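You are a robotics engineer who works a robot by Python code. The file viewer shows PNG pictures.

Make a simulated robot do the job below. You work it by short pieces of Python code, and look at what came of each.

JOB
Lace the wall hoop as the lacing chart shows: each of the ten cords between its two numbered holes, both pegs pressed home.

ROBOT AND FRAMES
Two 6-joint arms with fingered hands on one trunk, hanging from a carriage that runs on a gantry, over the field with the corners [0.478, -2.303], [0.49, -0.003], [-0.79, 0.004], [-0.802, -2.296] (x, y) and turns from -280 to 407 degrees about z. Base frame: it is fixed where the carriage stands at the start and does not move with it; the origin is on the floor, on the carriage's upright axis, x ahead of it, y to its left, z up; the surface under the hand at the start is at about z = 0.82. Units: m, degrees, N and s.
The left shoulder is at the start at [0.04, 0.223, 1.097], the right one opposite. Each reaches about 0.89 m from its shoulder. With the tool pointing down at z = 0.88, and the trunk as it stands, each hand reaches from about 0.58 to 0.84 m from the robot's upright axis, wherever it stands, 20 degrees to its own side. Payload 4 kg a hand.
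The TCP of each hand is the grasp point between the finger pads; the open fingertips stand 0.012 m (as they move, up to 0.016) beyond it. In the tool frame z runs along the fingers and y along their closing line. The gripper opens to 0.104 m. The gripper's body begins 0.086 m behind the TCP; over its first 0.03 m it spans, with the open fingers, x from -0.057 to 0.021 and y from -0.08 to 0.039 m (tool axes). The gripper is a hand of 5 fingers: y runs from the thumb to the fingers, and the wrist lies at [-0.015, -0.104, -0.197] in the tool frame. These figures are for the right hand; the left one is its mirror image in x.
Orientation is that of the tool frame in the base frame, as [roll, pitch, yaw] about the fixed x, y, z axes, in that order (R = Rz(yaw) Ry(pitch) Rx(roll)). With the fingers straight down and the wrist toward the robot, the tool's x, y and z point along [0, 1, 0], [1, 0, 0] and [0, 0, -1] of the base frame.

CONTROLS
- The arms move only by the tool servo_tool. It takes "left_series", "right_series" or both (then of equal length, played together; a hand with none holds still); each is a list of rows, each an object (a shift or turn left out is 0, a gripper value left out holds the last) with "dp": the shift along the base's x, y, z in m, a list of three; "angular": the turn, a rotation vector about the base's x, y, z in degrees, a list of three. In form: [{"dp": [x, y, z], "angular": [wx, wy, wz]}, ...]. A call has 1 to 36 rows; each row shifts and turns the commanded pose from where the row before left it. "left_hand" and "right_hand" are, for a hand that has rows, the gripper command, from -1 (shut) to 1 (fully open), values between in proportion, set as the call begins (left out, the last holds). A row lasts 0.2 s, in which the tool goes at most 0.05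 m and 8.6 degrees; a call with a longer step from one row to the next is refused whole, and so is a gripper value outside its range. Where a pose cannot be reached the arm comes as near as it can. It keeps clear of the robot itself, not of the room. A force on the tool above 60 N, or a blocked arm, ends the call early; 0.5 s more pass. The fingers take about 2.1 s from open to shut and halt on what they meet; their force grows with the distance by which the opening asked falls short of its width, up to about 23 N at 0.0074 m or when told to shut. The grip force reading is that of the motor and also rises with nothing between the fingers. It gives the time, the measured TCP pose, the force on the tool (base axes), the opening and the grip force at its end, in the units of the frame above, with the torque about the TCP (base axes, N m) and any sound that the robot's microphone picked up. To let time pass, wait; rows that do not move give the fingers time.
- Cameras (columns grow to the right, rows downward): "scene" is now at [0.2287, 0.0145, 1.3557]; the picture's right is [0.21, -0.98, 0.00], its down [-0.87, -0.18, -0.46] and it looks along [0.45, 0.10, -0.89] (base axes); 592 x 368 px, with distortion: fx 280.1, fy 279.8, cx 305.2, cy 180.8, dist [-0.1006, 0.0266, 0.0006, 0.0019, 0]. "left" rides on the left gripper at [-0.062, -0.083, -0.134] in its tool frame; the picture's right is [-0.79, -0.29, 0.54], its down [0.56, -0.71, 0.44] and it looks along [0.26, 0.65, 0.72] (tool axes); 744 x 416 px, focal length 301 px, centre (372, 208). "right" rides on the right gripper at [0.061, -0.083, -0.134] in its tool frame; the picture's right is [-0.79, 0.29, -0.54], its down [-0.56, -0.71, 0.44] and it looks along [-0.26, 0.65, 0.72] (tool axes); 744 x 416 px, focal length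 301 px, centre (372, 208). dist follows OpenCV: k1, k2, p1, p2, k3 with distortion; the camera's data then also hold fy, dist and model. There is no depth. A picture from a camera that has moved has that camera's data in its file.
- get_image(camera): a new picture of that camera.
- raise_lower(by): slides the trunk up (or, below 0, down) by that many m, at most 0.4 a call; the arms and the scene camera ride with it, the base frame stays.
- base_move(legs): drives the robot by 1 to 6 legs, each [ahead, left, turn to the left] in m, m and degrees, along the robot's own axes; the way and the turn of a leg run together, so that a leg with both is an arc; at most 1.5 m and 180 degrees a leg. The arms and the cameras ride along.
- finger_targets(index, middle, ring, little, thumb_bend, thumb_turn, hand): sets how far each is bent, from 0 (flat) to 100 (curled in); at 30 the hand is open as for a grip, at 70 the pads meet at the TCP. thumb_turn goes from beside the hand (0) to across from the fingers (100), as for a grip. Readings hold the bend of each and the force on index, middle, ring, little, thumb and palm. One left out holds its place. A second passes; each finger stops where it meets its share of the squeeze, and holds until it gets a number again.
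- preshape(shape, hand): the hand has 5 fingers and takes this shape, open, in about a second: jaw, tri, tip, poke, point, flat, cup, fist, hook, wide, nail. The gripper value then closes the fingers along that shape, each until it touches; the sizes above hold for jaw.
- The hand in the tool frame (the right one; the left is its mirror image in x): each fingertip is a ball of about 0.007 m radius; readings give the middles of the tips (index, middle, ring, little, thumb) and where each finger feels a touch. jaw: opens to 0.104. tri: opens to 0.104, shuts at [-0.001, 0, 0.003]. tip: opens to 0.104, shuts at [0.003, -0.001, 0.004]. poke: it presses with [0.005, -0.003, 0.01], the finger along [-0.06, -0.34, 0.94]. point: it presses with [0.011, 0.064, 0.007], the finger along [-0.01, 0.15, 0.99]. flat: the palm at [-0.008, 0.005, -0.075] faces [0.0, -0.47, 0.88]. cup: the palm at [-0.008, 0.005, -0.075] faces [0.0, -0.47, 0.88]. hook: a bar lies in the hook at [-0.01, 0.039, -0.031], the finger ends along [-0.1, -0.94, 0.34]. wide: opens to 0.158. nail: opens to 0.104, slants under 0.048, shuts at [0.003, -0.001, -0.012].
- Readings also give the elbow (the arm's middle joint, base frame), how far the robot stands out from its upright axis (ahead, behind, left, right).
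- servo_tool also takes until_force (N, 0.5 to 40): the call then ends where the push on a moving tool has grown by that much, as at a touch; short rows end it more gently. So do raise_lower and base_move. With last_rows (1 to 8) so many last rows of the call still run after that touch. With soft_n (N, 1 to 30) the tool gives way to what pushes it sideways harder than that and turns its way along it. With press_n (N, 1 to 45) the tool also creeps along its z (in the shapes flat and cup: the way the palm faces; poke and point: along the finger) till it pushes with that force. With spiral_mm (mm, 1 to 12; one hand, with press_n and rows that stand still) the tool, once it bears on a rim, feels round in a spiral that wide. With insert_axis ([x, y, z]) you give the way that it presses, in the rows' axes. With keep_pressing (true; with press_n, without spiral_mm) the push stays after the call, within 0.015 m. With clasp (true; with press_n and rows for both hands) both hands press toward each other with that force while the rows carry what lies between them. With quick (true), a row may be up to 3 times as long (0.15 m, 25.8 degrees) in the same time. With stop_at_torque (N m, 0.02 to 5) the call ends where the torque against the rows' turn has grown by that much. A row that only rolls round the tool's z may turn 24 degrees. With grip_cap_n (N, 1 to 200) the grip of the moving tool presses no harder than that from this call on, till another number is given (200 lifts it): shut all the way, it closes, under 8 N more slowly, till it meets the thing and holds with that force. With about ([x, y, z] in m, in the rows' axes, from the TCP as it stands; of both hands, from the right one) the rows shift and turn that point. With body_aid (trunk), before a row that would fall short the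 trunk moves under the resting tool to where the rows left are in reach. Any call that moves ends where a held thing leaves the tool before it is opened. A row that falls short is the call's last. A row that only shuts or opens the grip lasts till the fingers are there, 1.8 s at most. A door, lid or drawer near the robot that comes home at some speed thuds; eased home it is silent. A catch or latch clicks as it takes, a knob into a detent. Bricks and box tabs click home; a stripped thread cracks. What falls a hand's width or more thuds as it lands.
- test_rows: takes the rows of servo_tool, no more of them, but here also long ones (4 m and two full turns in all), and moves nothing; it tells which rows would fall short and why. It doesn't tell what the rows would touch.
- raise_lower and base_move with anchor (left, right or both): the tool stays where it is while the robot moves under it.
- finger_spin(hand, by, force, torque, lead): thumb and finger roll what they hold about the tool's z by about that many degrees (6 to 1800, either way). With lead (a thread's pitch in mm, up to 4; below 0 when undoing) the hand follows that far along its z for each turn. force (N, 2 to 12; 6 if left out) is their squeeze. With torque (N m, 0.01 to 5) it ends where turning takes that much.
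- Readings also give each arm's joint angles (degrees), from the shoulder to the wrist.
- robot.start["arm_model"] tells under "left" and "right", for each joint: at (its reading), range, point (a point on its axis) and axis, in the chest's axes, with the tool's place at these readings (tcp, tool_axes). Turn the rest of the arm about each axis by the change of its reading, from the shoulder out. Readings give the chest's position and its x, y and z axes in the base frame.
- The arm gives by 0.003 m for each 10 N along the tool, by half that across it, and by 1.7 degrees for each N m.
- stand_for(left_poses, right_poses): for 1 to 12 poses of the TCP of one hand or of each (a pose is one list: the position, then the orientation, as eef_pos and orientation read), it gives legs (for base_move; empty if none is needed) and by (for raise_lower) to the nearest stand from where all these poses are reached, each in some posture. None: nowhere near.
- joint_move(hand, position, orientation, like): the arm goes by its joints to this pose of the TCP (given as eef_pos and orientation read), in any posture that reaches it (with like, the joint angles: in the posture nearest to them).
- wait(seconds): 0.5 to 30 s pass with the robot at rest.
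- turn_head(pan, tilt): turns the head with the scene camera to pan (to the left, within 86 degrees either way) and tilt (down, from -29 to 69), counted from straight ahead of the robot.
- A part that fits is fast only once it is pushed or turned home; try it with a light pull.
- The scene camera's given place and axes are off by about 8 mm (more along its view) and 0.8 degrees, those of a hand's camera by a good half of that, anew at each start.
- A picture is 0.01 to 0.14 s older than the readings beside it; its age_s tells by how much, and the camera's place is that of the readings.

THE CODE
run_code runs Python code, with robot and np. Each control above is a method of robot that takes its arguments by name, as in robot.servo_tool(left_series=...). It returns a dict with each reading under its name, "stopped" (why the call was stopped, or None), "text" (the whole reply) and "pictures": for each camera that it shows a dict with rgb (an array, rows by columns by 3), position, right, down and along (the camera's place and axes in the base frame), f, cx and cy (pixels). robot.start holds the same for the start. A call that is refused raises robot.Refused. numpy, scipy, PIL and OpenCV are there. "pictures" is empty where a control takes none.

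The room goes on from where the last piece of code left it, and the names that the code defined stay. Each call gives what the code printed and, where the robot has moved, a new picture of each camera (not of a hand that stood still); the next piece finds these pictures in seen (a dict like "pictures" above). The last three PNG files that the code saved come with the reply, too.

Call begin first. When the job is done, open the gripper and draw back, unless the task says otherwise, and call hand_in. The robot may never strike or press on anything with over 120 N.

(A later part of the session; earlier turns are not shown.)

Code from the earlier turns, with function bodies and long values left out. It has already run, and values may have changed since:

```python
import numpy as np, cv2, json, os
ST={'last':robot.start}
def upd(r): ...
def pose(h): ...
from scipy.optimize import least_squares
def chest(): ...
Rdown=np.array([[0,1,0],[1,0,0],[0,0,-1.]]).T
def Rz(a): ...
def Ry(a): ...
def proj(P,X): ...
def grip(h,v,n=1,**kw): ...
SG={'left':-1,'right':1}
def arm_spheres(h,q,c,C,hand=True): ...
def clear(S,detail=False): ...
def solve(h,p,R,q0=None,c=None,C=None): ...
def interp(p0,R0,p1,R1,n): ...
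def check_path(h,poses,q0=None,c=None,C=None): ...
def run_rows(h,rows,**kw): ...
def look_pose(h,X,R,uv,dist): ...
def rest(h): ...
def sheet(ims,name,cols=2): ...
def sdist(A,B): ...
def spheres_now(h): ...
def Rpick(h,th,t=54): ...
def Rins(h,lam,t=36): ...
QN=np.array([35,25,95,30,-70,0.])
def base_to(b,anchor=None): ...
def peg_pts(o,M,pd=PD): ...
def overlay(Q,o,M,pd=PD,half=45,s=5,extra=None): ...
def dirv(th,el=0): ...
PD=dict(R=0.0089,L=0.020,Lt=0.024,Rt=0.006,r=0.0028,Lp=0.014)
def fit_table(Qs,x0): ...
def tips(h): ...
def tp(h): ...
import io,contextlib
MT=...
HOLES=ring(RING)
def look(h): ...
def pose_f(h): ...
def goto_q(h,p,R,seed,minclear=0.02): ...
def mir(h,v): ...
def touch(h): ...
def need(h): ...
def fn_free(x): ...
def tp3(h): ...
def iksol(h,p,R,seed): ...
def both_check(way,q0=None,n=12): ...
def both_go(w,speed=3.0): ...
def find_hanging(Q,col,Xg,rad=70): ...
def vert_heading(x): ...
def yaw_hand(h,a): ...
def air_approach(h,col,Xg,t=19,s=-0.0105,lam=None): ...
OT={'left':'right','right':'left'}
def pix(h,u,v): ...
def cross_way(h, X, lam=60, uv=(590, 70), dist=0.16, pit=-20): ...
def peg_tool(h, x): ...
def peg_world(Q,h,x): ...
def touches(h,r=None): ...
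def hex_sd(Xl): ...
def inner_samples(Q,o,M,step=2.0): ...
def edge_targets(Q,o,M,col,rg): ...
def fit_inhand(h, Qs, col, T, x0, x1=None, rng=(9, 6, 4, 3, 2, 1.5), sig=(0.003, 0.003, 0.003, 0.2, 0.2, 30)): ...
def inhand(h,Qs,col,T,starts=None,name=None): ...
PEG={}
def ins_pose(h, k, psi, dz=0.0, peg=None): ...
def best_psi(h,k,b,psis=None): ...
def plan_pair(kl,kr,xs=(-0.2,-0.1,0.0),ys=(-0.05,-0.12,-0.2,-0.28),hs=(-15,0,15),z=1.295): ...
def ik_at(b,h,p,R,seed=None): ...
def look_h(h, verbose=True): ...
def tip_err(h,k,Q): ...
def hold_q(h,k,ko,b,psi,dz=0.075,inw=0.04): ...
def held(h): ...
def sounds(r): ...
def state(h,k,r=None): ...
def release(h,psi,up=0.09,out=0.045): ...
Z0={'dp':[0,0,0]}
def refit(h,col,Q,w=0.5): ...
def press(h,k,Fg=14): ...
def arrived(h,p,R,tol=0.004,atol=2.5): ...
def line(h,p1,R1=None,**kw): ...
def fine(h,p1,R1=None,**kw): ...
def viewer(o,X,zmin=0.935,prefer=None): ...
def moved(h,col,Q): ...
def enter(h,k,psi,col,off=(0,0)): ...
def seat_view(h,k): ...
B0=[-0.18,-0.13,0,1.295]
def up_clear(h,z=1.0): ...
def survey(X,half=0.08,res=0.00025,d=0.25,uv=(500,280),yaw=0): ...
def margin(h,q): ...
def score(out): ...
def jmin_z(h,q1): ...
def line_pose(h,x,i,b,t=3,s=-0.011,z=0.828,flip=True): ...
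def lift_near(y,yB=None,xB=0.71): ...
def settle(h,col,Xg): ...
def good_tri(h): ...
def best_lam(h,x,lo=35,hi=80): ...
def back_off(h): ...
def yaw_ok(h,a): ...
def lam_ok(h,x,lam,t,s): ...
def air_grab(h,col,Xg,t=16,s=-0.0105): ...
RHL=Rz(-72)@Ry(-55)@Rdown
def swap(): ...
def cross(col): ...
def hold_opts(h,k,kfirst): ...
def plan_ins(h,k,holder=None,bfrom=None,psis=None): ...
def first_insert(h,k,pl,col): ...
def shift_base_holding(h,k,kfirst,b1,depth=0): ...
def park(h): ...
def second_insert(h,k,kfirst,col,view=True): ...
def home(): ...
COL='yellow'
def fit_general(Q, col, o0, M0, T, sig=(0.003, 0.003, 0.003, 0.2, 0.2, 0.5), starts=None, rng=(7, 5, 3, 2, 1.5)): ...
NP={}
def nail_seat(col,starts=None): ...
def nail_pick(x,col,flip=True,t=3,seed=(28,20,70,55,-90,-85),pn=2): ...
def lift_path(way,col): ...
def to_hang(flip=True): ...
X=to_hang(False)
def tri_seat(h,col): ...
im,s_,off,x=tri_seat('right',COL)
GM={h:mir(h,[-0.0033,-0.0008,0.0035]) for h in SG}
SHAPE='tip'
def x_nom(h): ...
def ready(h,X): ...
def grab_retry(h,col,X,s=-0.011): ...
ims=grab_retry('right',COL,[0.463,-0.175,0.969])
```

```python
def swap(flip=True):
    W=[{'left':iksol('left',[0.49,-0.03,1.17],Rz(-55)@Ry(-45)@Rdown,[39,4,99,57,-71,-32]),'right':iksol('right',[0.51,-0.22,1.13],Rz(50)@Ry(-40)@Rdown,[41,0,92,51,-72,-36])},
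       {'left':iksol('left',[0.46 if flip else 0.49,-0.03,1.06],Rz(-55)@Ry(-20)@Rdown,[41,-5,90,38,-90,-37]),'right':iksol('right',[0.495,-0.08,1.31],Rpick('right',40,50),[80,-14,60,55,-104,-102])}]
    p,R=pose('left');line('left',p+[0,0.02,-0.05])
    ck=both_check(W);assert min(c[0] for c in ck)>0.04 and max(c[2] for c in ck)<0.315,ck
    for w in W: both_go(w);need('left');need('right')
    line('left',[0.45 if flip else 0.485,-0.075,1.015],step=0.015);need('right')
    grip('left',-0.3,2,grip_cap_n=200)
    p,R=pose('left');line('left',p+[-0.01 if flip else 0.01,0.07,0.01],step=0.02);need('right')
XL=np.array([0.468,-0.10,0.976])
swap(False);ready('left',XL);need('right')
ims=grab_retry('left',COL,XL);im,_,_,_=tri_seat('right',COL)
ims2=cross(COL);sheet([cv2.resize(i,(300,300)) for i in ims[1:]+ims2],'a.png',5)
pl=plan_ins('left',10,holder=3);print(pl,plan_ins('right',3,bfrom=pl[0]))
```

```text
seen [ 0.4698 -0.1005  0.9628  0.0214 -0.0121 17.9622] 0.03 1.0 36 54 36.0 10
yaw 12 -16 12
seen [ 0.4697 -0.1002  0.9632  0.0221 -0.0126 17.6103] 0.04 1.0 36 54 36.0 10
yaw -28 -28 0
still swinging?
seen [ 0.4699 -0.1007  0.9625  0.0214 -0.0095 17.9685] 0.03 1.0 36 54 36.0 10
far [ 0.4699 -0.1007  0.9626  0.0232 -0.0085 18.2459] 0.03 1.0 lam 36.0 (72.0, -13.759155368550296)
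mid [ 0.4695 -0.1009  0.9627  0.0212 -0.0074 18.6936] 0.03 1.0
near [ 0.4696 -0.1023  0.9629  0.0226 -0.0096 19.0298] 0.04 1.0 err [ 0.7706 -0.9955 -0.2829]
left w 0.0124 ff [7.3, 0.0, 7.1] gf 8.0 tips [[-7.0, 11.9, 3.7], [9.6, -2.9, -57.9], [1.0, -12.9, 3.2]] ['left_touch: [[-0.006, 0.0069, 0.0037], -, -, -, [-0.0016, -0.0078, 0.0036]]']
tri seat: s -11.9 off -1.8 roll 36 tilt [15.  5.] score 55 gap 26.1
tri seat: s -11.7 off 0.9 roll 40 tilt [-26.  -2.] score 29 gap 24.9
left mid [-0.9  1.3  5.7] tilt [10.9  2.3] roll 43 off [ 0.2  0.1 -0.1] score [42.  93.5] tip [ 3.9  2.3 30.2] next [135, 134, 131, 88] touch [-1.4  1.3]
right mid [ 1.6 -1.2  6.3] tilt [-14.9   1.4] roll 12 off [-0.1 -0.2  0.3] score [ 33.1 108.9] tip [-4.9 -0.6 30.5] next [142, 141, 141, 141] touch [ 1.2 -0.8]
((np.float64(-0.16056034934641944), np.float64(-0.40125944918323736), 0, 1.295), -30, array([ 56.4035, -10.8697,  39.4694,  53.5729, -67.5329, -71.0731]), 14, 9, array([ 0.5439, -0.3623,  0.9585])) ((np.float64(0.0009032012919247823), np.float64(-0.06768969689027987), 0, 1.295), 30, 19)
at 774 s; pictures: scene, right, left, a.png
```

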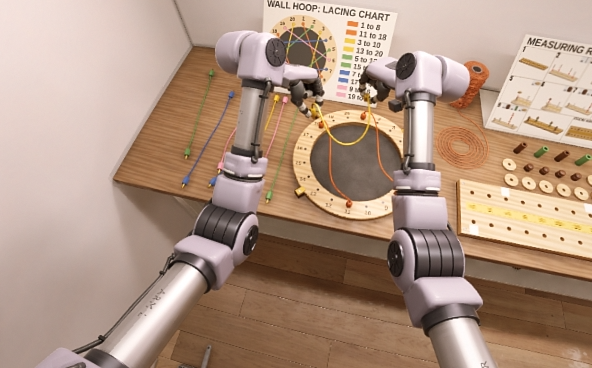

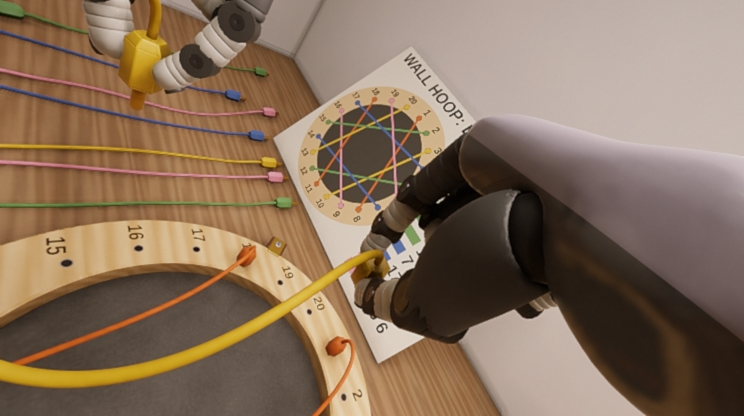

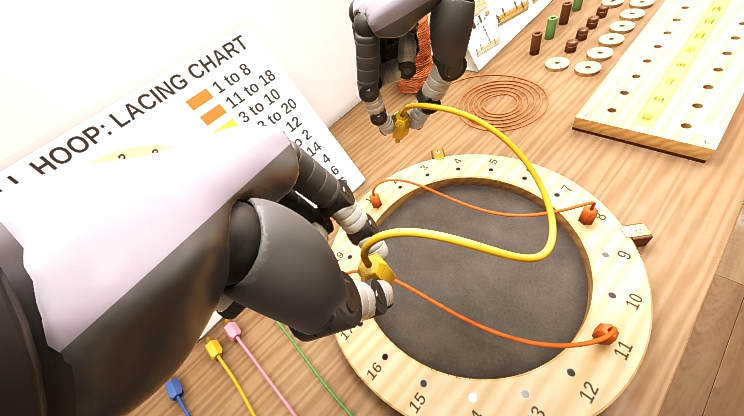

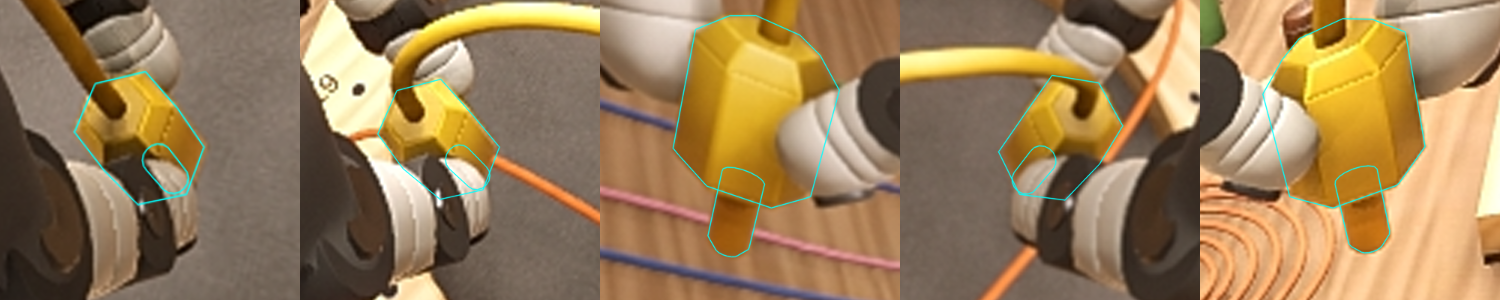

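```python
ims=first_insert('left',10,pl,COL)
ims+=second_insert('right',3,10,COL);sheet([cv2.resize(i,(300,300)) for i in ims],'a.png',len(ims))
```

```text
base [-0.1609 -0.4004 -0.0344  1.294 ]
own-view tip change [ 0.5  0.2 -0.3] [51.3]
tip [-0.4 -1.2  3.3] F [-0.1, 1.2, 0.6] mean None ff [7.2, 0.0, 7.2] 
tip [0.8 0.2 3. ] F [-0.3, 0.3, -0.1] mean None ff [7.2, 0.1, 7.1] 
tip [-1.1  0.2  2.5] F [-0.2, -0.6, -1.0] mean None ff [6.9, 0.0, 7.0] 
tip [1.3 0.1 3.2] F [0.3, -0.7, 0.2] mean None ff [6.9, 0.1, 6.9] 
Traceback (most recent call last):
  File "code100", line 2, in <module>
    ims=first_insert('left',10,pl,COL)
  File "code88", line 6, in first_insert
    ims=enter(h,k,ps,col);press(h,k);release(h,ps,out=0.025);need(o)
  File "code73", line 16, in enter
    assert np.hypot(e[0],e[1])<1.2 and 0<e[2]<6,e
           ^^^^^^^^^^^^^^^^^^^^^^^^^^^^^^^^^^^^
AssertionError: [1.3067 0.0662 3.1781]
at 785 s; pictures: scene, right, left
```

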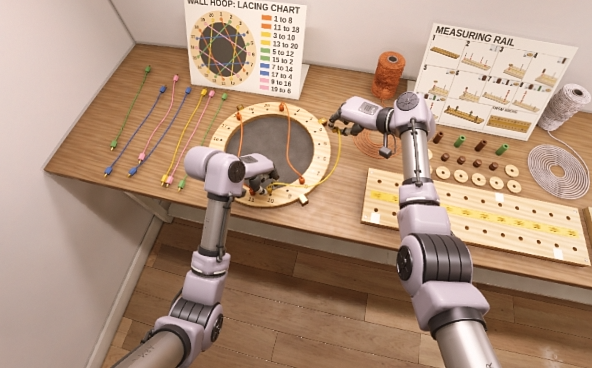

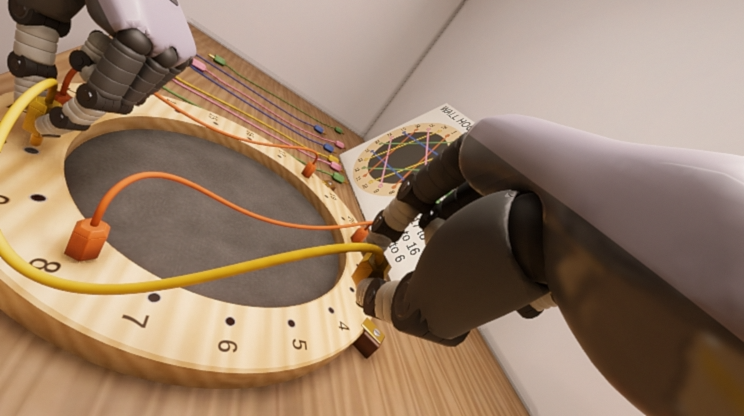

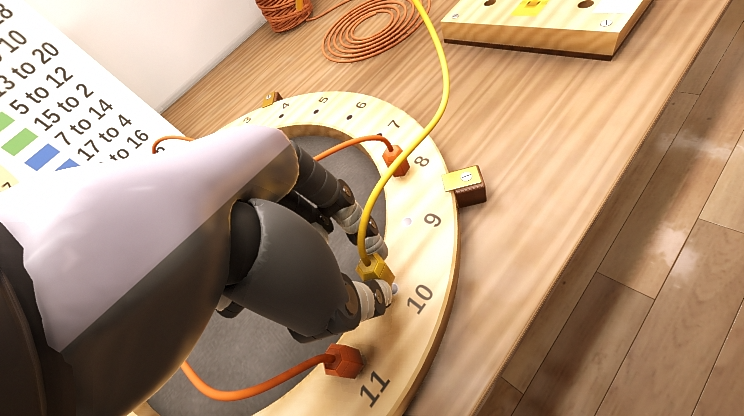

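```python
def enter(h,k,psi,col,off=(0,0),check=True):
    off=np.r_[off,0];ims=[]
    if check:
        p,R=ins_pose(h,k,psi,0.012);p0,_=pose(h)
        if p0[2]>p[2]+0.02: line(h,p+[0,0,0.02],R,step=0.015,astep=4)
        fine(h,p+off,R,step=0.01,pad=2);need(h);Q=look_h(h)
        x,d=moved(h,col,Q);ims=[overlay(Q,*peg_world(Q,h,PEG[h]),half=50,s=4)]
        if d>0.0022: sheet(ims,'a.png',1);raise Exception('peg moved in the hand')
        PEG[h]=(PEG[h]+x)/2
        p,R=ins_pose(h,k,psi,0.003);fine(h,p+off,R,step=0.004,pad=2)
    E=[]
    for it in range(6):
        Q=look_h(h,False);e,_=tip_err(h,k,Q);e[:2]-=off[:2]*1000;E.append(e.round(1).tolist())
        if np.hypot(e[0],e[1])<0.8: break
        run_rows(h,[{'dp':[-e[0]*0.0005,-e[1]*0.0005,(3-e[2])*0.0005]}]+[Z0]*2)
    print('align',E);assert np.hypot(e[0],e[1])<1.2 and 0<e[2]<6,e
    z=e[2]/1000
    r=run_rows(h,[{'dp':[0,0,-(z+0.0035)/6]}]*6+[Z0]*3);Q,e=state(h,k,r)
    if r[h+'_mean force'][2]>2.2:
        run_rows(h,[{'dp':[0,0,0.003]}]*3+[Z0]);ims.append(overlay(Q,*peg_world(Q,h,PEG[h]),half=50,s=4));sheet(ims,'a.png',2);raise Exception('on the rim')
    return ims
enter('left',10,pl[1],COL,check=False);press('left',10);release('left',pl[1],out=0.025);need('right')
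sheet([seat_view('left',10)],'a.png',1)
```

```text
align [[1.3, 0.1, 3.2], [0.2, 0.3, 3.8]]
tip [ 0.1 -0.6 -2.7] F [-0.3, 0.0, 4.3] mean [-0.79, -0.1, 3.59] ff [7.6, 0.0, 7.9] []
Traceback (most recent call last):
  File "code101", line 23, in <module>
    enter('left',10,pl[1],COL,check=False);press('left',10);release('left',pl[1],out=0.025);need('right')
    ~~~~~^^^^^^^^^^^^^^^^^^^^^^^^^^^^^^^^^
  File "code101", line 21, in enter
    run_rows(h,[{'dp':[0,0,0.003]}]*3+[Z0]);ims.append(overlay(Q,*peg_world(Q,h,PEG[h]),half=50,s=4));sheet(ims,'a.png',2);raise Exception('on the rim')
                                                                                                                           ^^^^^^^^^^^^^^^^^^^^^^^^^^^^^
Exception: on the rim
at 789 s; pictures: scene, a.png
```

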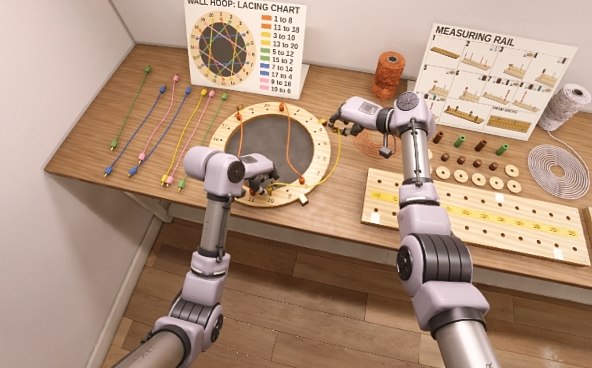

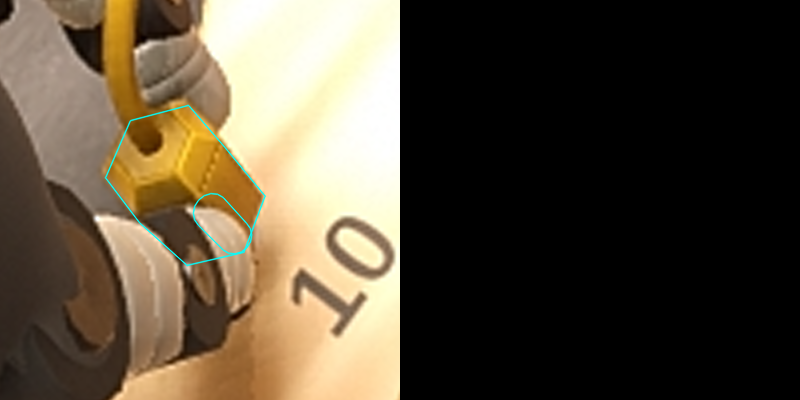

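```python
rest('left');Qs=[look_h('left'),look_h('right')];old=PEG['left'].copy()
PEG['left'],i1=inhand('left',Qs,COL,touches('left'),starts=[old,old+np.r_[0,0,0,0.08,0,0],old+np.r_[0,0,0,-0.08,0,0]])
print(tip_err('left',10,Qs[0]))
o,M,_=peg_world(Qs[0],'left',PEG['left'])
sheet(i1+[overlay(Qs[1],o,M,half=40,s=5,extra=[HOLES[9]])],'a.png',3)
```

```text
pnp 11 [0.2 0.5 0.9] rms 0.12
left mid [-1.5  0.9  4.1] tilt [12.5 -0.6] roll 42 off [-0.2  0.1  0.1] score [46.3 39.2] tip [ 3.9  0.6 28.6] next [85, 85, 83] touch [0.8 0.2]
(array([-1.2847,  0.758 ,  6.9101]), array([-2.1792,  2.0315]))
at 789 s; pictures: scene, a.png
```

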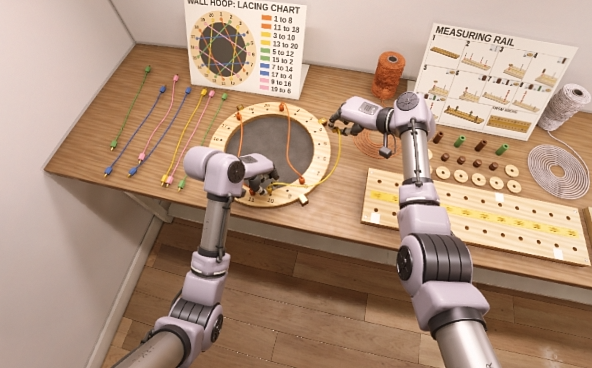

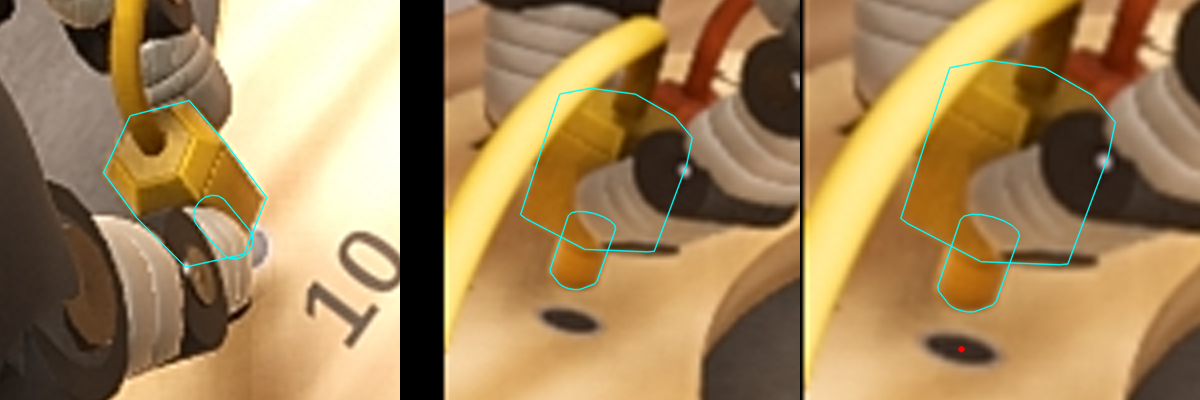

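```python
fine('left',*ins_pose('left',10,pl[1],0.004),step=0.002,astep=1.5,pad=2)
enter('left',10,pl[1],COL,check=False);press('left',10);release('left',pl[1],out=0.025);need('right')
sheet([seat_view('left',10)],'a.png',1)
```

```text
align [[-0.2, -0.3, 4.5]]
tip [-0.3 -0.1 -3.1] F [-0.2, -0.9, 1.4] mean [-0.46, -0.35, 1.67] ff [6.6, 0.0, 6.8] []
tip [ 0.1 -0.1 -8.8] F [-0.8, -0.5, 4.0] mean [0.01, -0.16, 4.83] ff [7.4, 0.0, 7.2] []
F [-0.74, -0.63, 5.34] None | F [-1.53, -0.3, 7.7] None | F [-1.09, -0.39, 5.66] snap | 
tip [  0.2   0.1 -13.7] F [-0.6, -0.8, 6.0] mean [-1.09, -0.39, 5.66] ff [14.2, 0.0, 14.6] ['heard: snap']
pull [0.73, 0.01, -1.84] None
released [-0.6, 0.9, -0.5] [] []
at 803 s; pictures: scene, left, a.png
```

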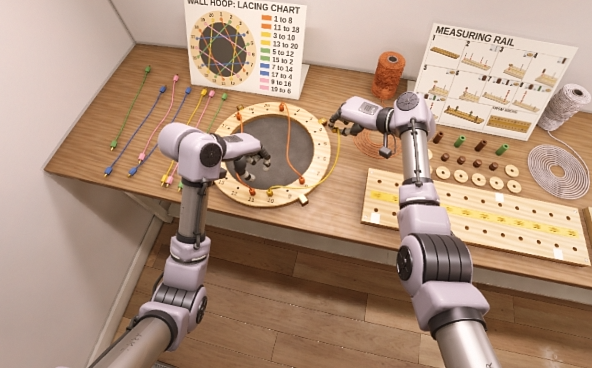

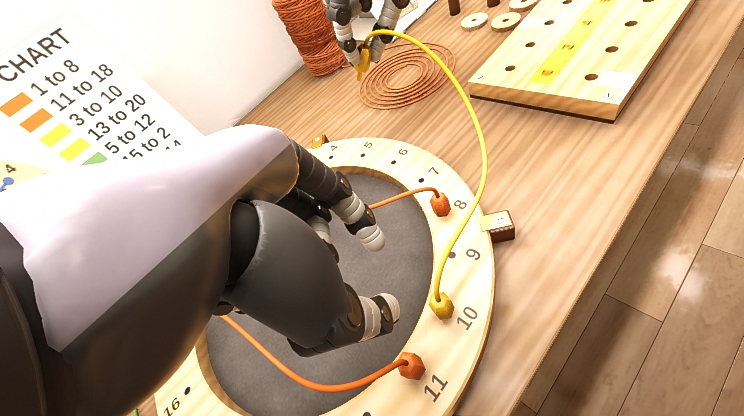

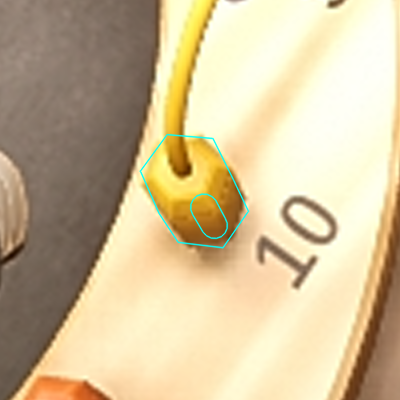

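```python
import inspect
def fit_inhand(h,Qs,col,T,x0,x1=None,rng=(9,6,4,3,2,1.5),sig=(0.003,0.003,0.003,0.2,0.2,30)):
    n=len(Qs)-1;x0=np.r_[x0,np.zeros(3*n)];x=x0.copy() if x1 is None else np.r_[x1,np.zeros(3*n)][:len(x0)];sig=np.r_[sig,[0.0012]*3*n]
    def W(x,k):
        o,M,_=peg_world(Qs[0],h,x);return (o+x[3+3*k:6+3*k] if k else o),M
    for rg in rng:
        TT=[edge_targets(Q,*W(x,k),col,rg) for k,Q in enumerate(Qs)]
        def res(x):
            out=[]
            for k,(Q,t) in enumerate(zip(Qs,TT)):
                if t is None: continue
                S,tg,w=t;B,Pn=peg_pts(*W(x,k));u=proj(Q,np.r_[B,Pn]);off=(S[:,0]*len(B)).astype(int)
                pt=u[S[:,1].astype(int)+off]*(1-S[:,3:4])+u[S[:,2].astype(int)+off]*S[:,3:4]
                e=((pt-tg)*S[:,6:8]).sum(1);c=max(0.6,rg/3)
                out.append(w*np.sign(e)*np.sqrt(np.log1p((e/c)**2))*c/0.8)
            o,M=peg_tool(h,x)
            return np.r_[np.concatenate(out),hex_sd((T-o)@M)/0.0006 if len(T) else [],(x-x0)/sig]
        s=least_squares(res,x,x_scale=sig,max_nfev=8);x=s.x
    sc=[]
    for k,Q in enumerate(Qs):
        t=edge_targets(Q,*W(x,k),col,1.5)
        sc.append(0 if t is None else float((t[2]*np.exp(-0.5*(np.linalg.norm(t[1]-t[0][:,4:6],axis=1)/0.5)**2)).sum()))
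    return x,np.round(sc,1),None
def inhand(h,Qs,col,T,starts):
    x0=x_nom(h);best=[]
    for x1 in starts:
        for rng in((9,6,4,3,2,1.5),(4,3,2,1.5)):
            xx=x0.copy();xx[5]=x1[5]
            x,sc,_=fit_inhand(h,Qs,col,T,xx,x1,rng=rng);o,M=peg_tool(h,x);tr=hex_sd((T-o)@M)*1000
            best.append((sc.sum()+0.5*sc[0]-np.sum((x[6:]/0.001)**2)-2*np.sum(tr**2),x,sc,tr))
    best.sort(key=lambda a:-a[0]);_,x,sc,tr=best[0];o,M=peg_tool(h,x);tip=o+M[:,2]*PD['Lp']
    print(h,'tilt',np.degrees(np.arctan(x[3:5])).round(1),'roll',round(x[5]%60),'off',(x[6:]*1000).round(1),'score',sc,'tip',(tip*1000).round(1),'touch',tr.round(1))
    ims=[]
    for k,Q in enumerate(Qs):
        o,M,_=peg_world(Qs[0],h,x);ims.append(overlay(Q,o+(x[3+3*k:6+3*k] if k else 0),M,half=50,s=3))
    return x[:6],ims
def side_fit(h,col):
    x=PEG[h].copy();PEG[h],ims=inhand(h,[look_h(h),look_h(OT[h])],col,touches(h),starts=[x,x+np.r_[0,0,0,0.08,0,0],x+np.r_[0,0,0,-0.08,0,0]]);return ims
def second_insert(h,k,kfirst,col,view=True):
    o=OT[h];park(o);b,ps,s=plan_ins(h,k);print(np.round(b,3),ps,s)
    shift_base_holding(h,k,kfirst,b)
    u=HOLES[k-1]-HOLES[kfirst-1];u/=np.linalg.norm(u);p,R=ins_pose(h,k,ps,0.06)
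    for along,z,pit in((0.2,1.03,-20),(0.23,1.0,-15),(0.25,0.97,-10)):
        X=HOLES[kfirst-1]+u*along;X[2]=z;Rw=Rz(ps)@Ry(pit)@Rz(-ps)@R;p0,R0=pose(h)
        ck=check_path(h,interp(p0,R0,X,Rw,5)+interp(X,Rw,p,R,5))
        if ck['margin']>2.5 and ck['err']<1e-3 and both_check([{h:solve(h,X,Rw)[0]}])[0][0]>0.03: line(h,X,Rw,step=0.015,astep=4);break
    else: print('no high waypoint')
    line(h,p-u*0.012,R,step=0.015,astep=4);line(h,*ins_pose(h,k,ps,0.024),step=0.01);need(h);ims=[]
    if view:
        try: q=viewer(o,HOLES[k-1]+[0,0,0.044],prefer=ps+SG[h]*100,zmin=0.95)
        except Exception as e: q=None;print(e)
        if q is not None:
            both_go({o:q});rest(o);ims=side_fit(h,col)
    ST['ims']=ims;ST['ps']=ps
    enter(h,k,ps,col);press(h,k);release(h,ps,out=0.03)
    return ims+[cv2.resize(seat_view(h,k),(300,300))]
ims=second_insert('right',3,10,COL);sheet(ims,'a.png',len(ims))
```

```text
[ 0.001 -0.068  0.     1.295] 30 19
base [-0.     -0.0698 -0.2979  1.2955]
viewer [ 0.7482 -0.1351  0.9906] 40 95 0.28
pnp 5 [0.5 0.4 0.4] rms 0.03
right tilt [-15.9   4. ] roll 11 off [ 0.1 -0.4  0.8] score [43.9 63.2] tip [-6.4  0.5 30.9] touch [0.4 0. ]
pnp 5 [-0.   0.9 -0.1] rms 0.04
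own-view tip change [-0.   0.7  0.4] [48.]
align [[-0.1, -0.2, 3.1]]
tip [ 0.   0.6 -3.2] F [-0.1, 0.6, -0.6] mean [0.35, 0.32, 0.35] ff [7.3, 0.0, 6.9] []
tip [ 0.4  0.4 -8.1] F [0.7, 0.1, 2.7] mean [0.69, 0.29, 2.04] ff [8.0, 0.1, 7.3] []
F [-0.14, 0.23, 3.46] None | F [-0.38, 0.43, 4.62] None | F [-0.86, 0.18, 7.4] None | F [-1.83, -0.23, 9.06] None | F [-0.73, -0.09, 6.48] snap | 
tip [  0.9  -0.  -15.4] F [-1.2, 0.7, 5.8] mean [-0.73, -0.09, 6.48] ff [14.1, 0.0, 14.4] ['heard: snap']
pull [1.19, 0.02, -2.05] None
released [0.3, -0.6, 0.4] [] []
at 842 s; pictures: scene, right, left, a.png
```

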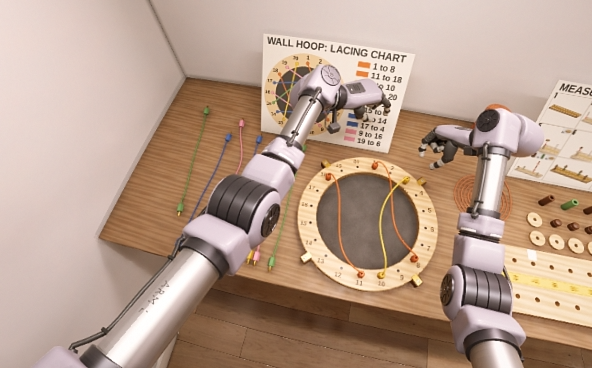

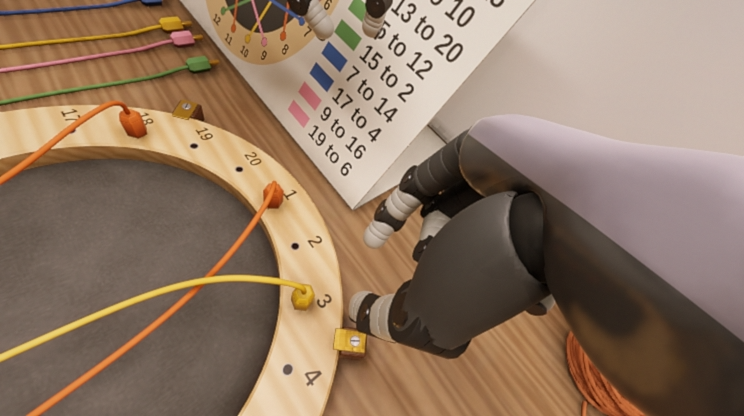

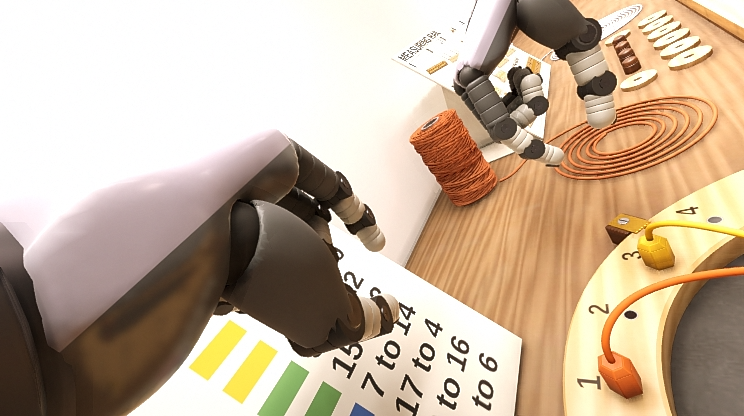

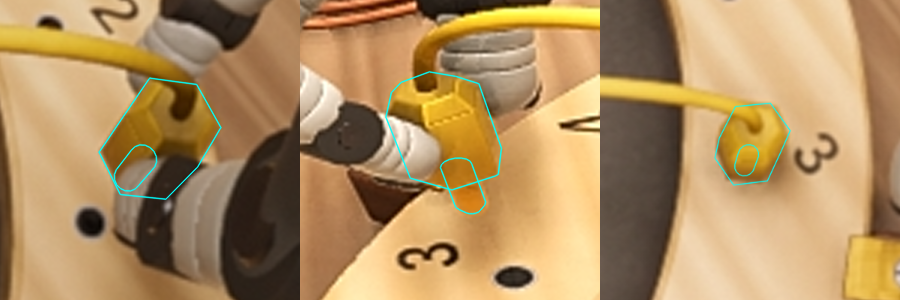

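```python
def viewer(o,X,zmin=0.935,prefer=None):
    best=[];So=spheres_now(OT[o]);c,C=chest()
    for yaw in(15,30,45,60,75):
        for pit in(0,-15,-30):
            for uv in((600,70),(620,140),(640,220),(520,90)):
                for dist in(0.19,0.23,0.28):
                    R=Rz(SG[o]*yaw)@Ry(pit)@Rdown;p=look_pose(o,X,R,pix(o,*uv),dist)
                    if p[2]<zmin or clear(np.array([np.r_[p,0.035]]))<0.04: continue
                    d=p+R@MT[o][0]-X;el=np.degrees(np.arcsin(d[2]/np.linalg.norm(d)));hd=np.degrees(np.arctan2(d[1],d[0]))
                    cost=el*0.5+dist*150+(abs((hd-prefer+180)%360-180)*0.3 if prefer is not None else 0)
                    best.append((cost,p,R,el,hd,dist))
    best.sort(key=lambda a:a[0])
    for cost,p,R,el,hd,dist in best[:120]:
        q,e=solve(o,p,R,QN)
        if e>1e-3 or margin(o,q)<4 or q[4]<-95 or q[4]>-10 or q[2]<20: continue
        S=arm_spheres(o,q,c,C);ck=both_check([{o:q}],n=8)[0]
        if sdist(S,So)<0.045 or clear(S)<0.04 or ck[0]<0.03 or ck[1]<0.03 or jmin_z(o,q)<0.94: continue
        print('viewer',p,round(el),round(hd),dist);return q
    raise Exception('no view')
def home():
    for h in('left','right'):
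        if pose(h)[0][2]<0.95: line(h,pose(h)[0]+[0,-SG[h]*0.02,0.03])
        park(h)
    base_to(B0)
    upd(robot.preshape(shape='nail',hand='left'));grip('left',-0.48,3)
home();Q=survey([0.37,0.13],0.075,0.0003,0.25)
```

```text
base [-0.1781 -0.1298  0.1261  1.2947]
at 857 s; pictures: scene, right, left, a.png
```

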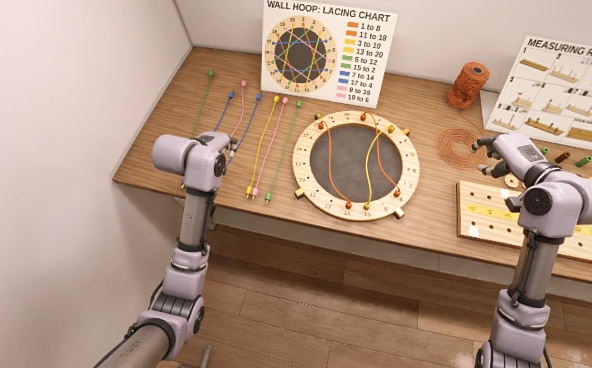

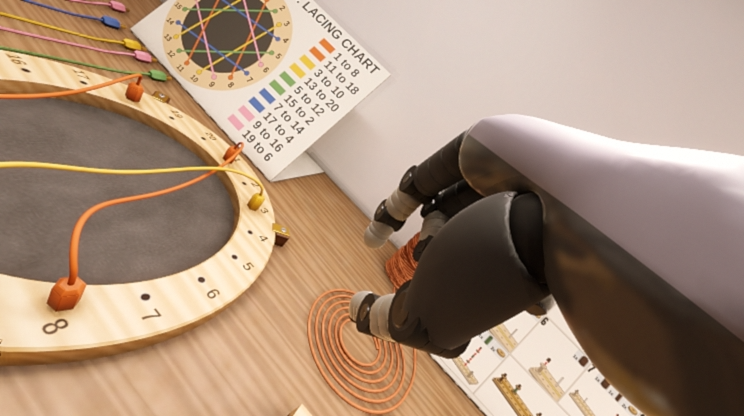

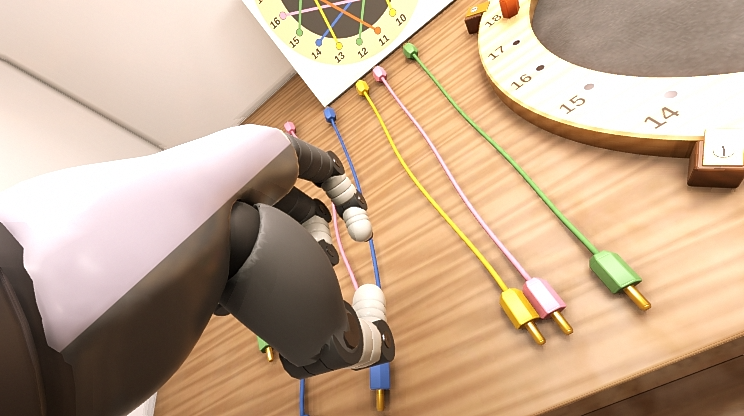

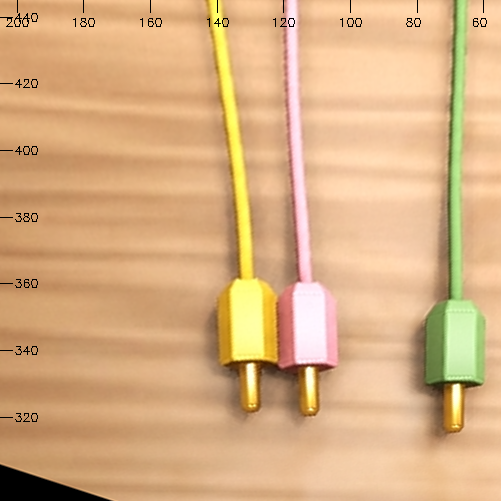

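```python
def nudge(a,b_,R=None,z=0.8293):
    h='left';R=Rdown if R is None else R
    if ST['last'][h+'_shape']!='poke': upd(robot.preshape(shape='poke',hand=h));upd(robot.wait(seconds=0.5))
    i=tips(h)[0];print('poke tips',ST['last'][h+'_fingertips'])
    P_=lambda xy,z:np.r_[xy,z]-R@i
    goto_q(h,P_(a,z+0.05),R,QN,0.005);fine(h,P_(a,z+0.016),R,step=0.012,pad=1)
    fine(h,P_(a,z),R,step=0.002,until_force=3);print((pose_f(h)[0]-P_(a,z))*1000,touch(h))
    fine(h,P_(b_,z),R,step=0.005,until_force=4)
    line(h,pose(h)[0]+[0,0,0.05],step=0.015)
def to_nail(): upd(robot.preshape(shape='nail',hand='left'));grip('left',-0.48,3)
nudge([0.368,0.1225],[0.366,0.172]);to_nail();Q=survey([0.37,0.16],0.075,0.0003,0.25)
```

```text
poke tips [[-0.0051, -0.0004, 0.0029], [0.0102, -0.0039, -0.0467], [0.0253, -0.0084, -0.0554], [0.0419, -0.0103, -0.0617], [-0.0063, -0.0026, -0.0411]]
[ 0.0178 -0.5108 -0.1497] []
at 872 s; pictures: scene, left, a.png
```

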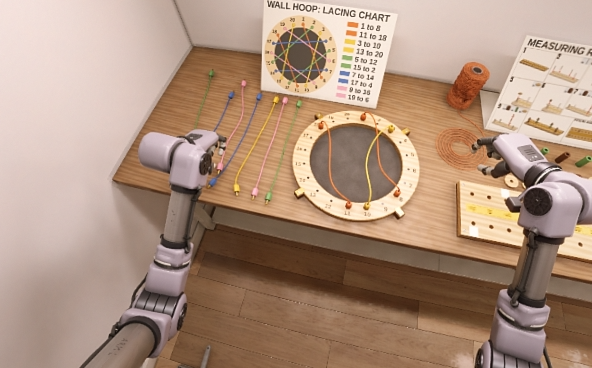

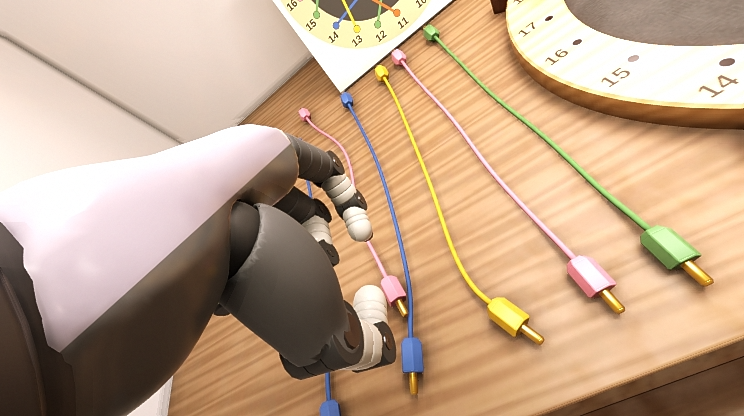

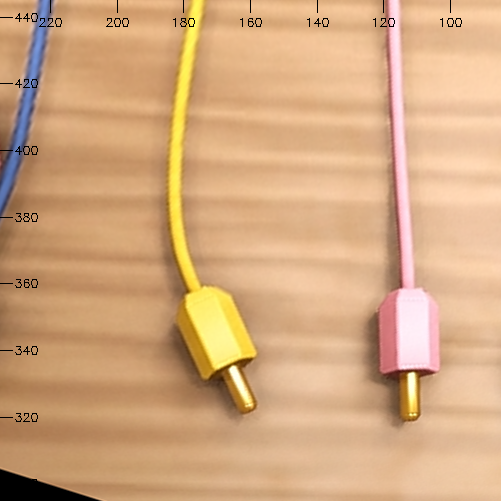

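```python
def nail_seat(col,starts=None):
    Q=look('left');T=touches('left');o,M,sc=fit_general(Q,col,NP['o'],NP['M'],T,starts=starts);NP['o'],NP['M'],NP['sc']=o,M,sc
    i,b=tips('left');m=(i+b)/2;g=(i-b)/np.linalg.norm(i-b);d=M[:,2];n=np.cross(d,g);n*=np.sign(n[2])/np.linalg.norm(n)
    s=(m-o)@d;off=(o+d*s-m)@n;ang=np.degrees(np.arctan2(g@M[:,1],g@M[:,0]))%60
    print('seat: s %.1f off %.1f roll %.0f score %.0f w %.4f'%(s*1000,off*1000,ang,sc,ST['last']['left_grip_width']))
    return overlay(Q,Q['tp']+Q['tR']@o,Q['tR']@M,half=45,s=3),s,off
def lift_path(way,col):
    for p,yaw,pit in way:
        line('left',p,Rz(yaw)@Ry(pit)@Rdown,step=0.014,astep=4);need('left')
        im,s,off=nail_seat(col,[np.zeros(6),np.r_[0,0,0,0,0,0.35],np.r_[0,0,0,0,0,-0.35]])
        if NP['sc']>40 and(abs(off)>0.003 or not -0.017<s<-0.004): sheet([im],'a.png',1);raise Exception('peg creeping')
    return im
def near_way(y,yB,xB=0.71):
    dx=xB-0.71
    return [([0.40+dx/2,y,0.96],-50,-10),([0.50+dx,(y+yB)/2,1.10],-40,-35),([0.54+dx/2,yB,1.22],-40,-50),([0.53,yB-0.02,1.31],-40,-55)]
def air_grab(h,col,Xg,t=16,s=-0.0105):
    Xg=np.array(Xg,float)
    for it in range(3):
        Q=settle(h,col,Xg);x,info=find_hanging(Q,col,Xg);Xg=x[:3]+[0,0,0.011]
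        LL=[l for l in np.arange(33,84,3)*-SG[h] if lam_ok(h,x,l,t,s)];assert LL,('no lam',x)
        err=lambda l,a:(l+SG[h]*104+30-vert_heading(x)-a+30)%60-30
        lam=float(min(LL,key=lambda l:abs(err(l,0))));e=err(lam,0);print('seen',x,info['med'],LL[0],LL[-1],lam,round(e))
        if abs(e)<8 or it==2 or info['med']>0.15: break
        AA=[a for a in range(-36,37,4) if yaw_ok(OT[h],a)]
        a=min(AA,key=lambda a:min(abs(err(l,a))+0.15*abs(l-np.mean(LL)) for l in LL)+0.05*abs(a))
        if a==0: break
        yaw_hand(OT[h],a);need(OT[h]);upd(robot.wait(seconds=2));print('yaw',a,ST['last'][OT[h]+'_orientation'])
    buf=io.StringIO()
    try:
        with contextlib.redirect_stdout(buf): x,ims,info,e=air_approach(h,col,Xg,t,s,lam=lam)
    except Exception: print(buf.getvalue());raise
    print('near err',(e*1000).round(1),info['med'])
    grip(h,-0.55,1);grip(h,-1,8,grip_cap_n=8);Q=look(h);ims.append(overlay(Q,*fn_free(x),half=45,s=3))
    return ims
def fetch(Q,x0,col,way,flip=True,seed=(28,20,70,55,-90,-85)):
    x=fit_table([Q],x0);im,s_,off=nail_pick(x,col,flip=flip,seed=seed);ims=[im];sheet(ims,'a.png',1)
    assert abs(off)<0.0018 and NP['sc']>35,'poor nail seat'
    ims.append(lift_path(way,col));X=to_hang(flip);ready('right',X)
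    ims+=grab_retry('right',col,X)[1:];sheet(ims,'a.png',3);return ims
def second_grip(col,flip=True):
    swap(flip);ready('left',XL);need('right')
    ims=grab_retry('left',col,XL)[1:]+cross(col);sheet([cv2.resize(i,(270,270)) for i in ims],'a.png',5)
COL='yellow';ims=fetch(Q,[0.335,0.166,202],COL,near_way(0.17,0.147))
```

```text
peg [  0.3346   0.166  204.0637] 96 0.16 0.91
down [ 0.6  0.7 -0.8] ['left_touch: [-, -, -, -, [-0.006, -0.0199, -0.0051]]']
['left_touch: [[-0.0052, 0.0057, -0.0134], -, -, -, [-0.0011, -0.0105, -0.0116]]']
seat: s -10.3 off -1.5 roll 58 score 49 w 0.0119
seat: s -10.2 off 0.3 roll 60 score 71 w 0.0120
seat: s -10.8 off -0.7 roll 58 score 72 w 0.0120
seat: s -9.7 off -1.1 roll 46 score 57 w 0.0107
seat: s -10.1 off -1.1 roll 46 score 46 w 0.0105
seen [ 0.4956 -0.1726  0.9645 -0.0404 -0.0447 54.9612] 0.1 -45 -66 -45.0 -6
near err [ 0.9 -1.1  0.2] 0.03
tri seat: s -12.8 off -2.0 roll 33 tilt [-15.   5.] score 49 gap 25.9
regrip
right w 0.013 ff [7.2, 0.0, 7.2] gf 7.5 tips [[5.9, 10.6, 4.2], [-10.0, -2.7, -59.0], [-1.2, -14.1, 1.4]] ['right_touch: [[0.0056, 0.0063, 0.0029], -, -, -, [0.0005, -0.0083, 0.003]]']
seen [ 0.4942 -0.1754  0.9622 -0.0476 -0.0444 -2.4328] 0.03 -45 -69 -45.0 -3
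near err [-0.3 -0.5  1.2] 0.01
tri seat: s -10.8 off -1.0 roll 31 tilt [-16.  -1.] score 49 gap 23.5
regrip
right w 0.0102 ff [7.8, 0.1, 7.8] gf 7.7 tips [[6.2, 10.4, 4.3], [-10.4, -3.1, -58.2], [-0.4, -12.1, 3.6]] ['right_touch: [[0.0044, 0.007, 0.0035], -, -, -, [0.001, -0.0081, 0.003]]']
seen [ 0.4932 -0.1758  0.9617 -0.0483 -0.0344  1.2907] 0.02 -45 -69 -45.0 0
near err [-0.2 -0.8  0.7] 0.03
tri seat: s -13.2 off -0.4 roll 31 tilt [-18.   3.] score 49 gap 26.2
at 944 s; pictures: scene, right, left, a.png
```

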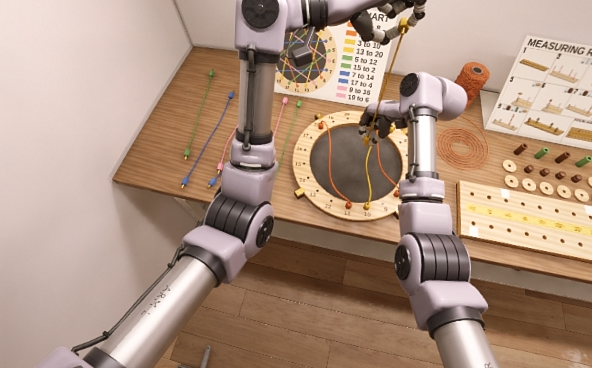

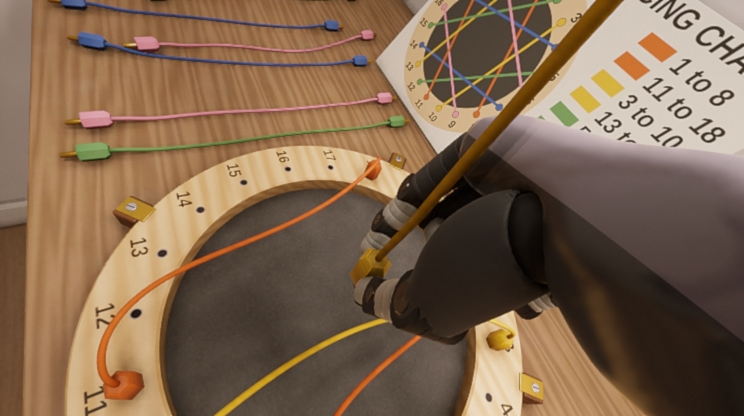

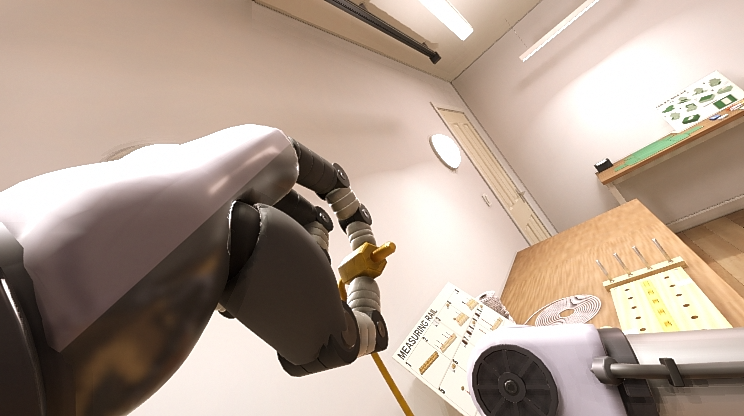

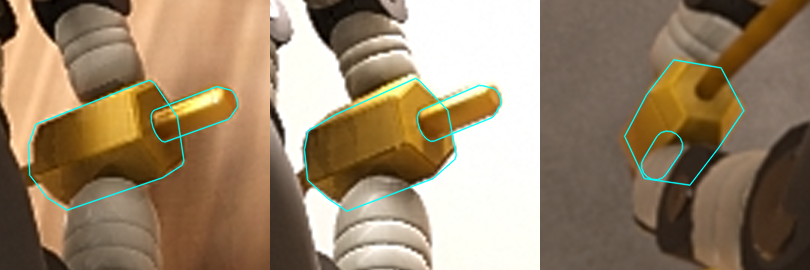

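```python
GM={h:mir(h,[-0.004,-0.0008,0.0035]) for h in SG}
def grab_retry(h,col,X,s=-0.011):
    for it in range(3):
        ims=air_grab(h,col,X,t=15,s=s);upd(robot.wait(seconds=0.7))
        if held(h):
            im,s_,off,x=tri_seat(h,col);i,b=tips(h);PEG[h]=x
            if abs(off)<0.0023 and np.linalg.norm(i-b)>0.022 and -0.016<s_<-0.007: return [ims[-2],im]
        print('regrip');tp3(h);p,R=pose(h);X=p+R@GM[h];back_off(h);need(OT[h])
    raise Exception('no good grip')
def cross(col):
    W=[{'left':iksol('left',[0.48,-0.04,1.04],Rins('left',55,16),[47,-11,78,21,-96,-9]),'right':iksol('right',[0.50,-0.20,1.15],Rz(50)@Ry(-40)@Rdown,[45,0,90,50,-72,-36])}]
    ck=both_check(W);assert ck[0][0]>0.04 and ck[0][2]<0.345,ck
    p,R=pose('right');line('right',p+[0,-0.02,-0.04],step=0.02)
    both_go(W[0]);ims=[];VV={}
    for h,X in(('right',[0.48,-0.23,1.06]),('left',[0.48,-0.03,1.06])):
        w,po,d=cross_way(h,X,uv=(600,60),dist=0.19,pit=-15);ck=both_check([w]);assert ck[0][0]>0.035,ck
        both_go(w);rest(h);need('left');need('right');VV[h]=([look(h),look(OT[h])],touches(h))
    for h in('left','right'):
        x=PEG[h];PEG[h],i1=inhand(h,VV[h][0],col,VV[h][1],starts=[x+np.r_[0,0,0,t_,0,0] for t_ in(0,0.12,-0.12)]);ims+=i1
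    return ims
second_grip(COL)
for a,b_ in((13,20),(20,13)):
    try: pl=plan_ins('left',a,holder=b_);print(a,pl,plan_ins('right',b_,bfrom=pl[0]))
    except Exception as e: print(a,e)
```

```text
seen [ 0.4699 -0.1074  0.965   0.0098 -0.0896 -0.1082] 0.01 33 57 45.0 1
near err [-0.5 -1.   1.2] 0.01
tri seat: s -10.7 off 1.7 roll 28 tilt [17.  3.] score 61 gap 25.9
left tilt [14.5  1.5] roll 48 off [-0.1 -0.7 -0.9] score [ 50.9 100.1] tip [ 1.3  0.2 27.5] touch [-0.1  1.1]
right tilt [-13.6   1.2] roll 13 off [-0.2 -0.2  0.7] score [ 28.8 118.7] tip [-2.9 -0.2 28.6] touch [-0.2 -0.4]
13 ((np.float64(-0.13690295651335094), np.float64(-0.2578466070279371), 0, 1.295), -30, array([ 56.7067, -10.8107,  38.9008,  53.7479, -67.381 , -71.3161]), 16, 9, array([ 0.5682, -0.2192,  0.9585])) ((np.float64(0.02456059412499323), -0.005, 0, 1.295), 45, 12)
20 'NoneType' object is not subscriptable
at 986 s; pictures: scene, right, left, a.png
```

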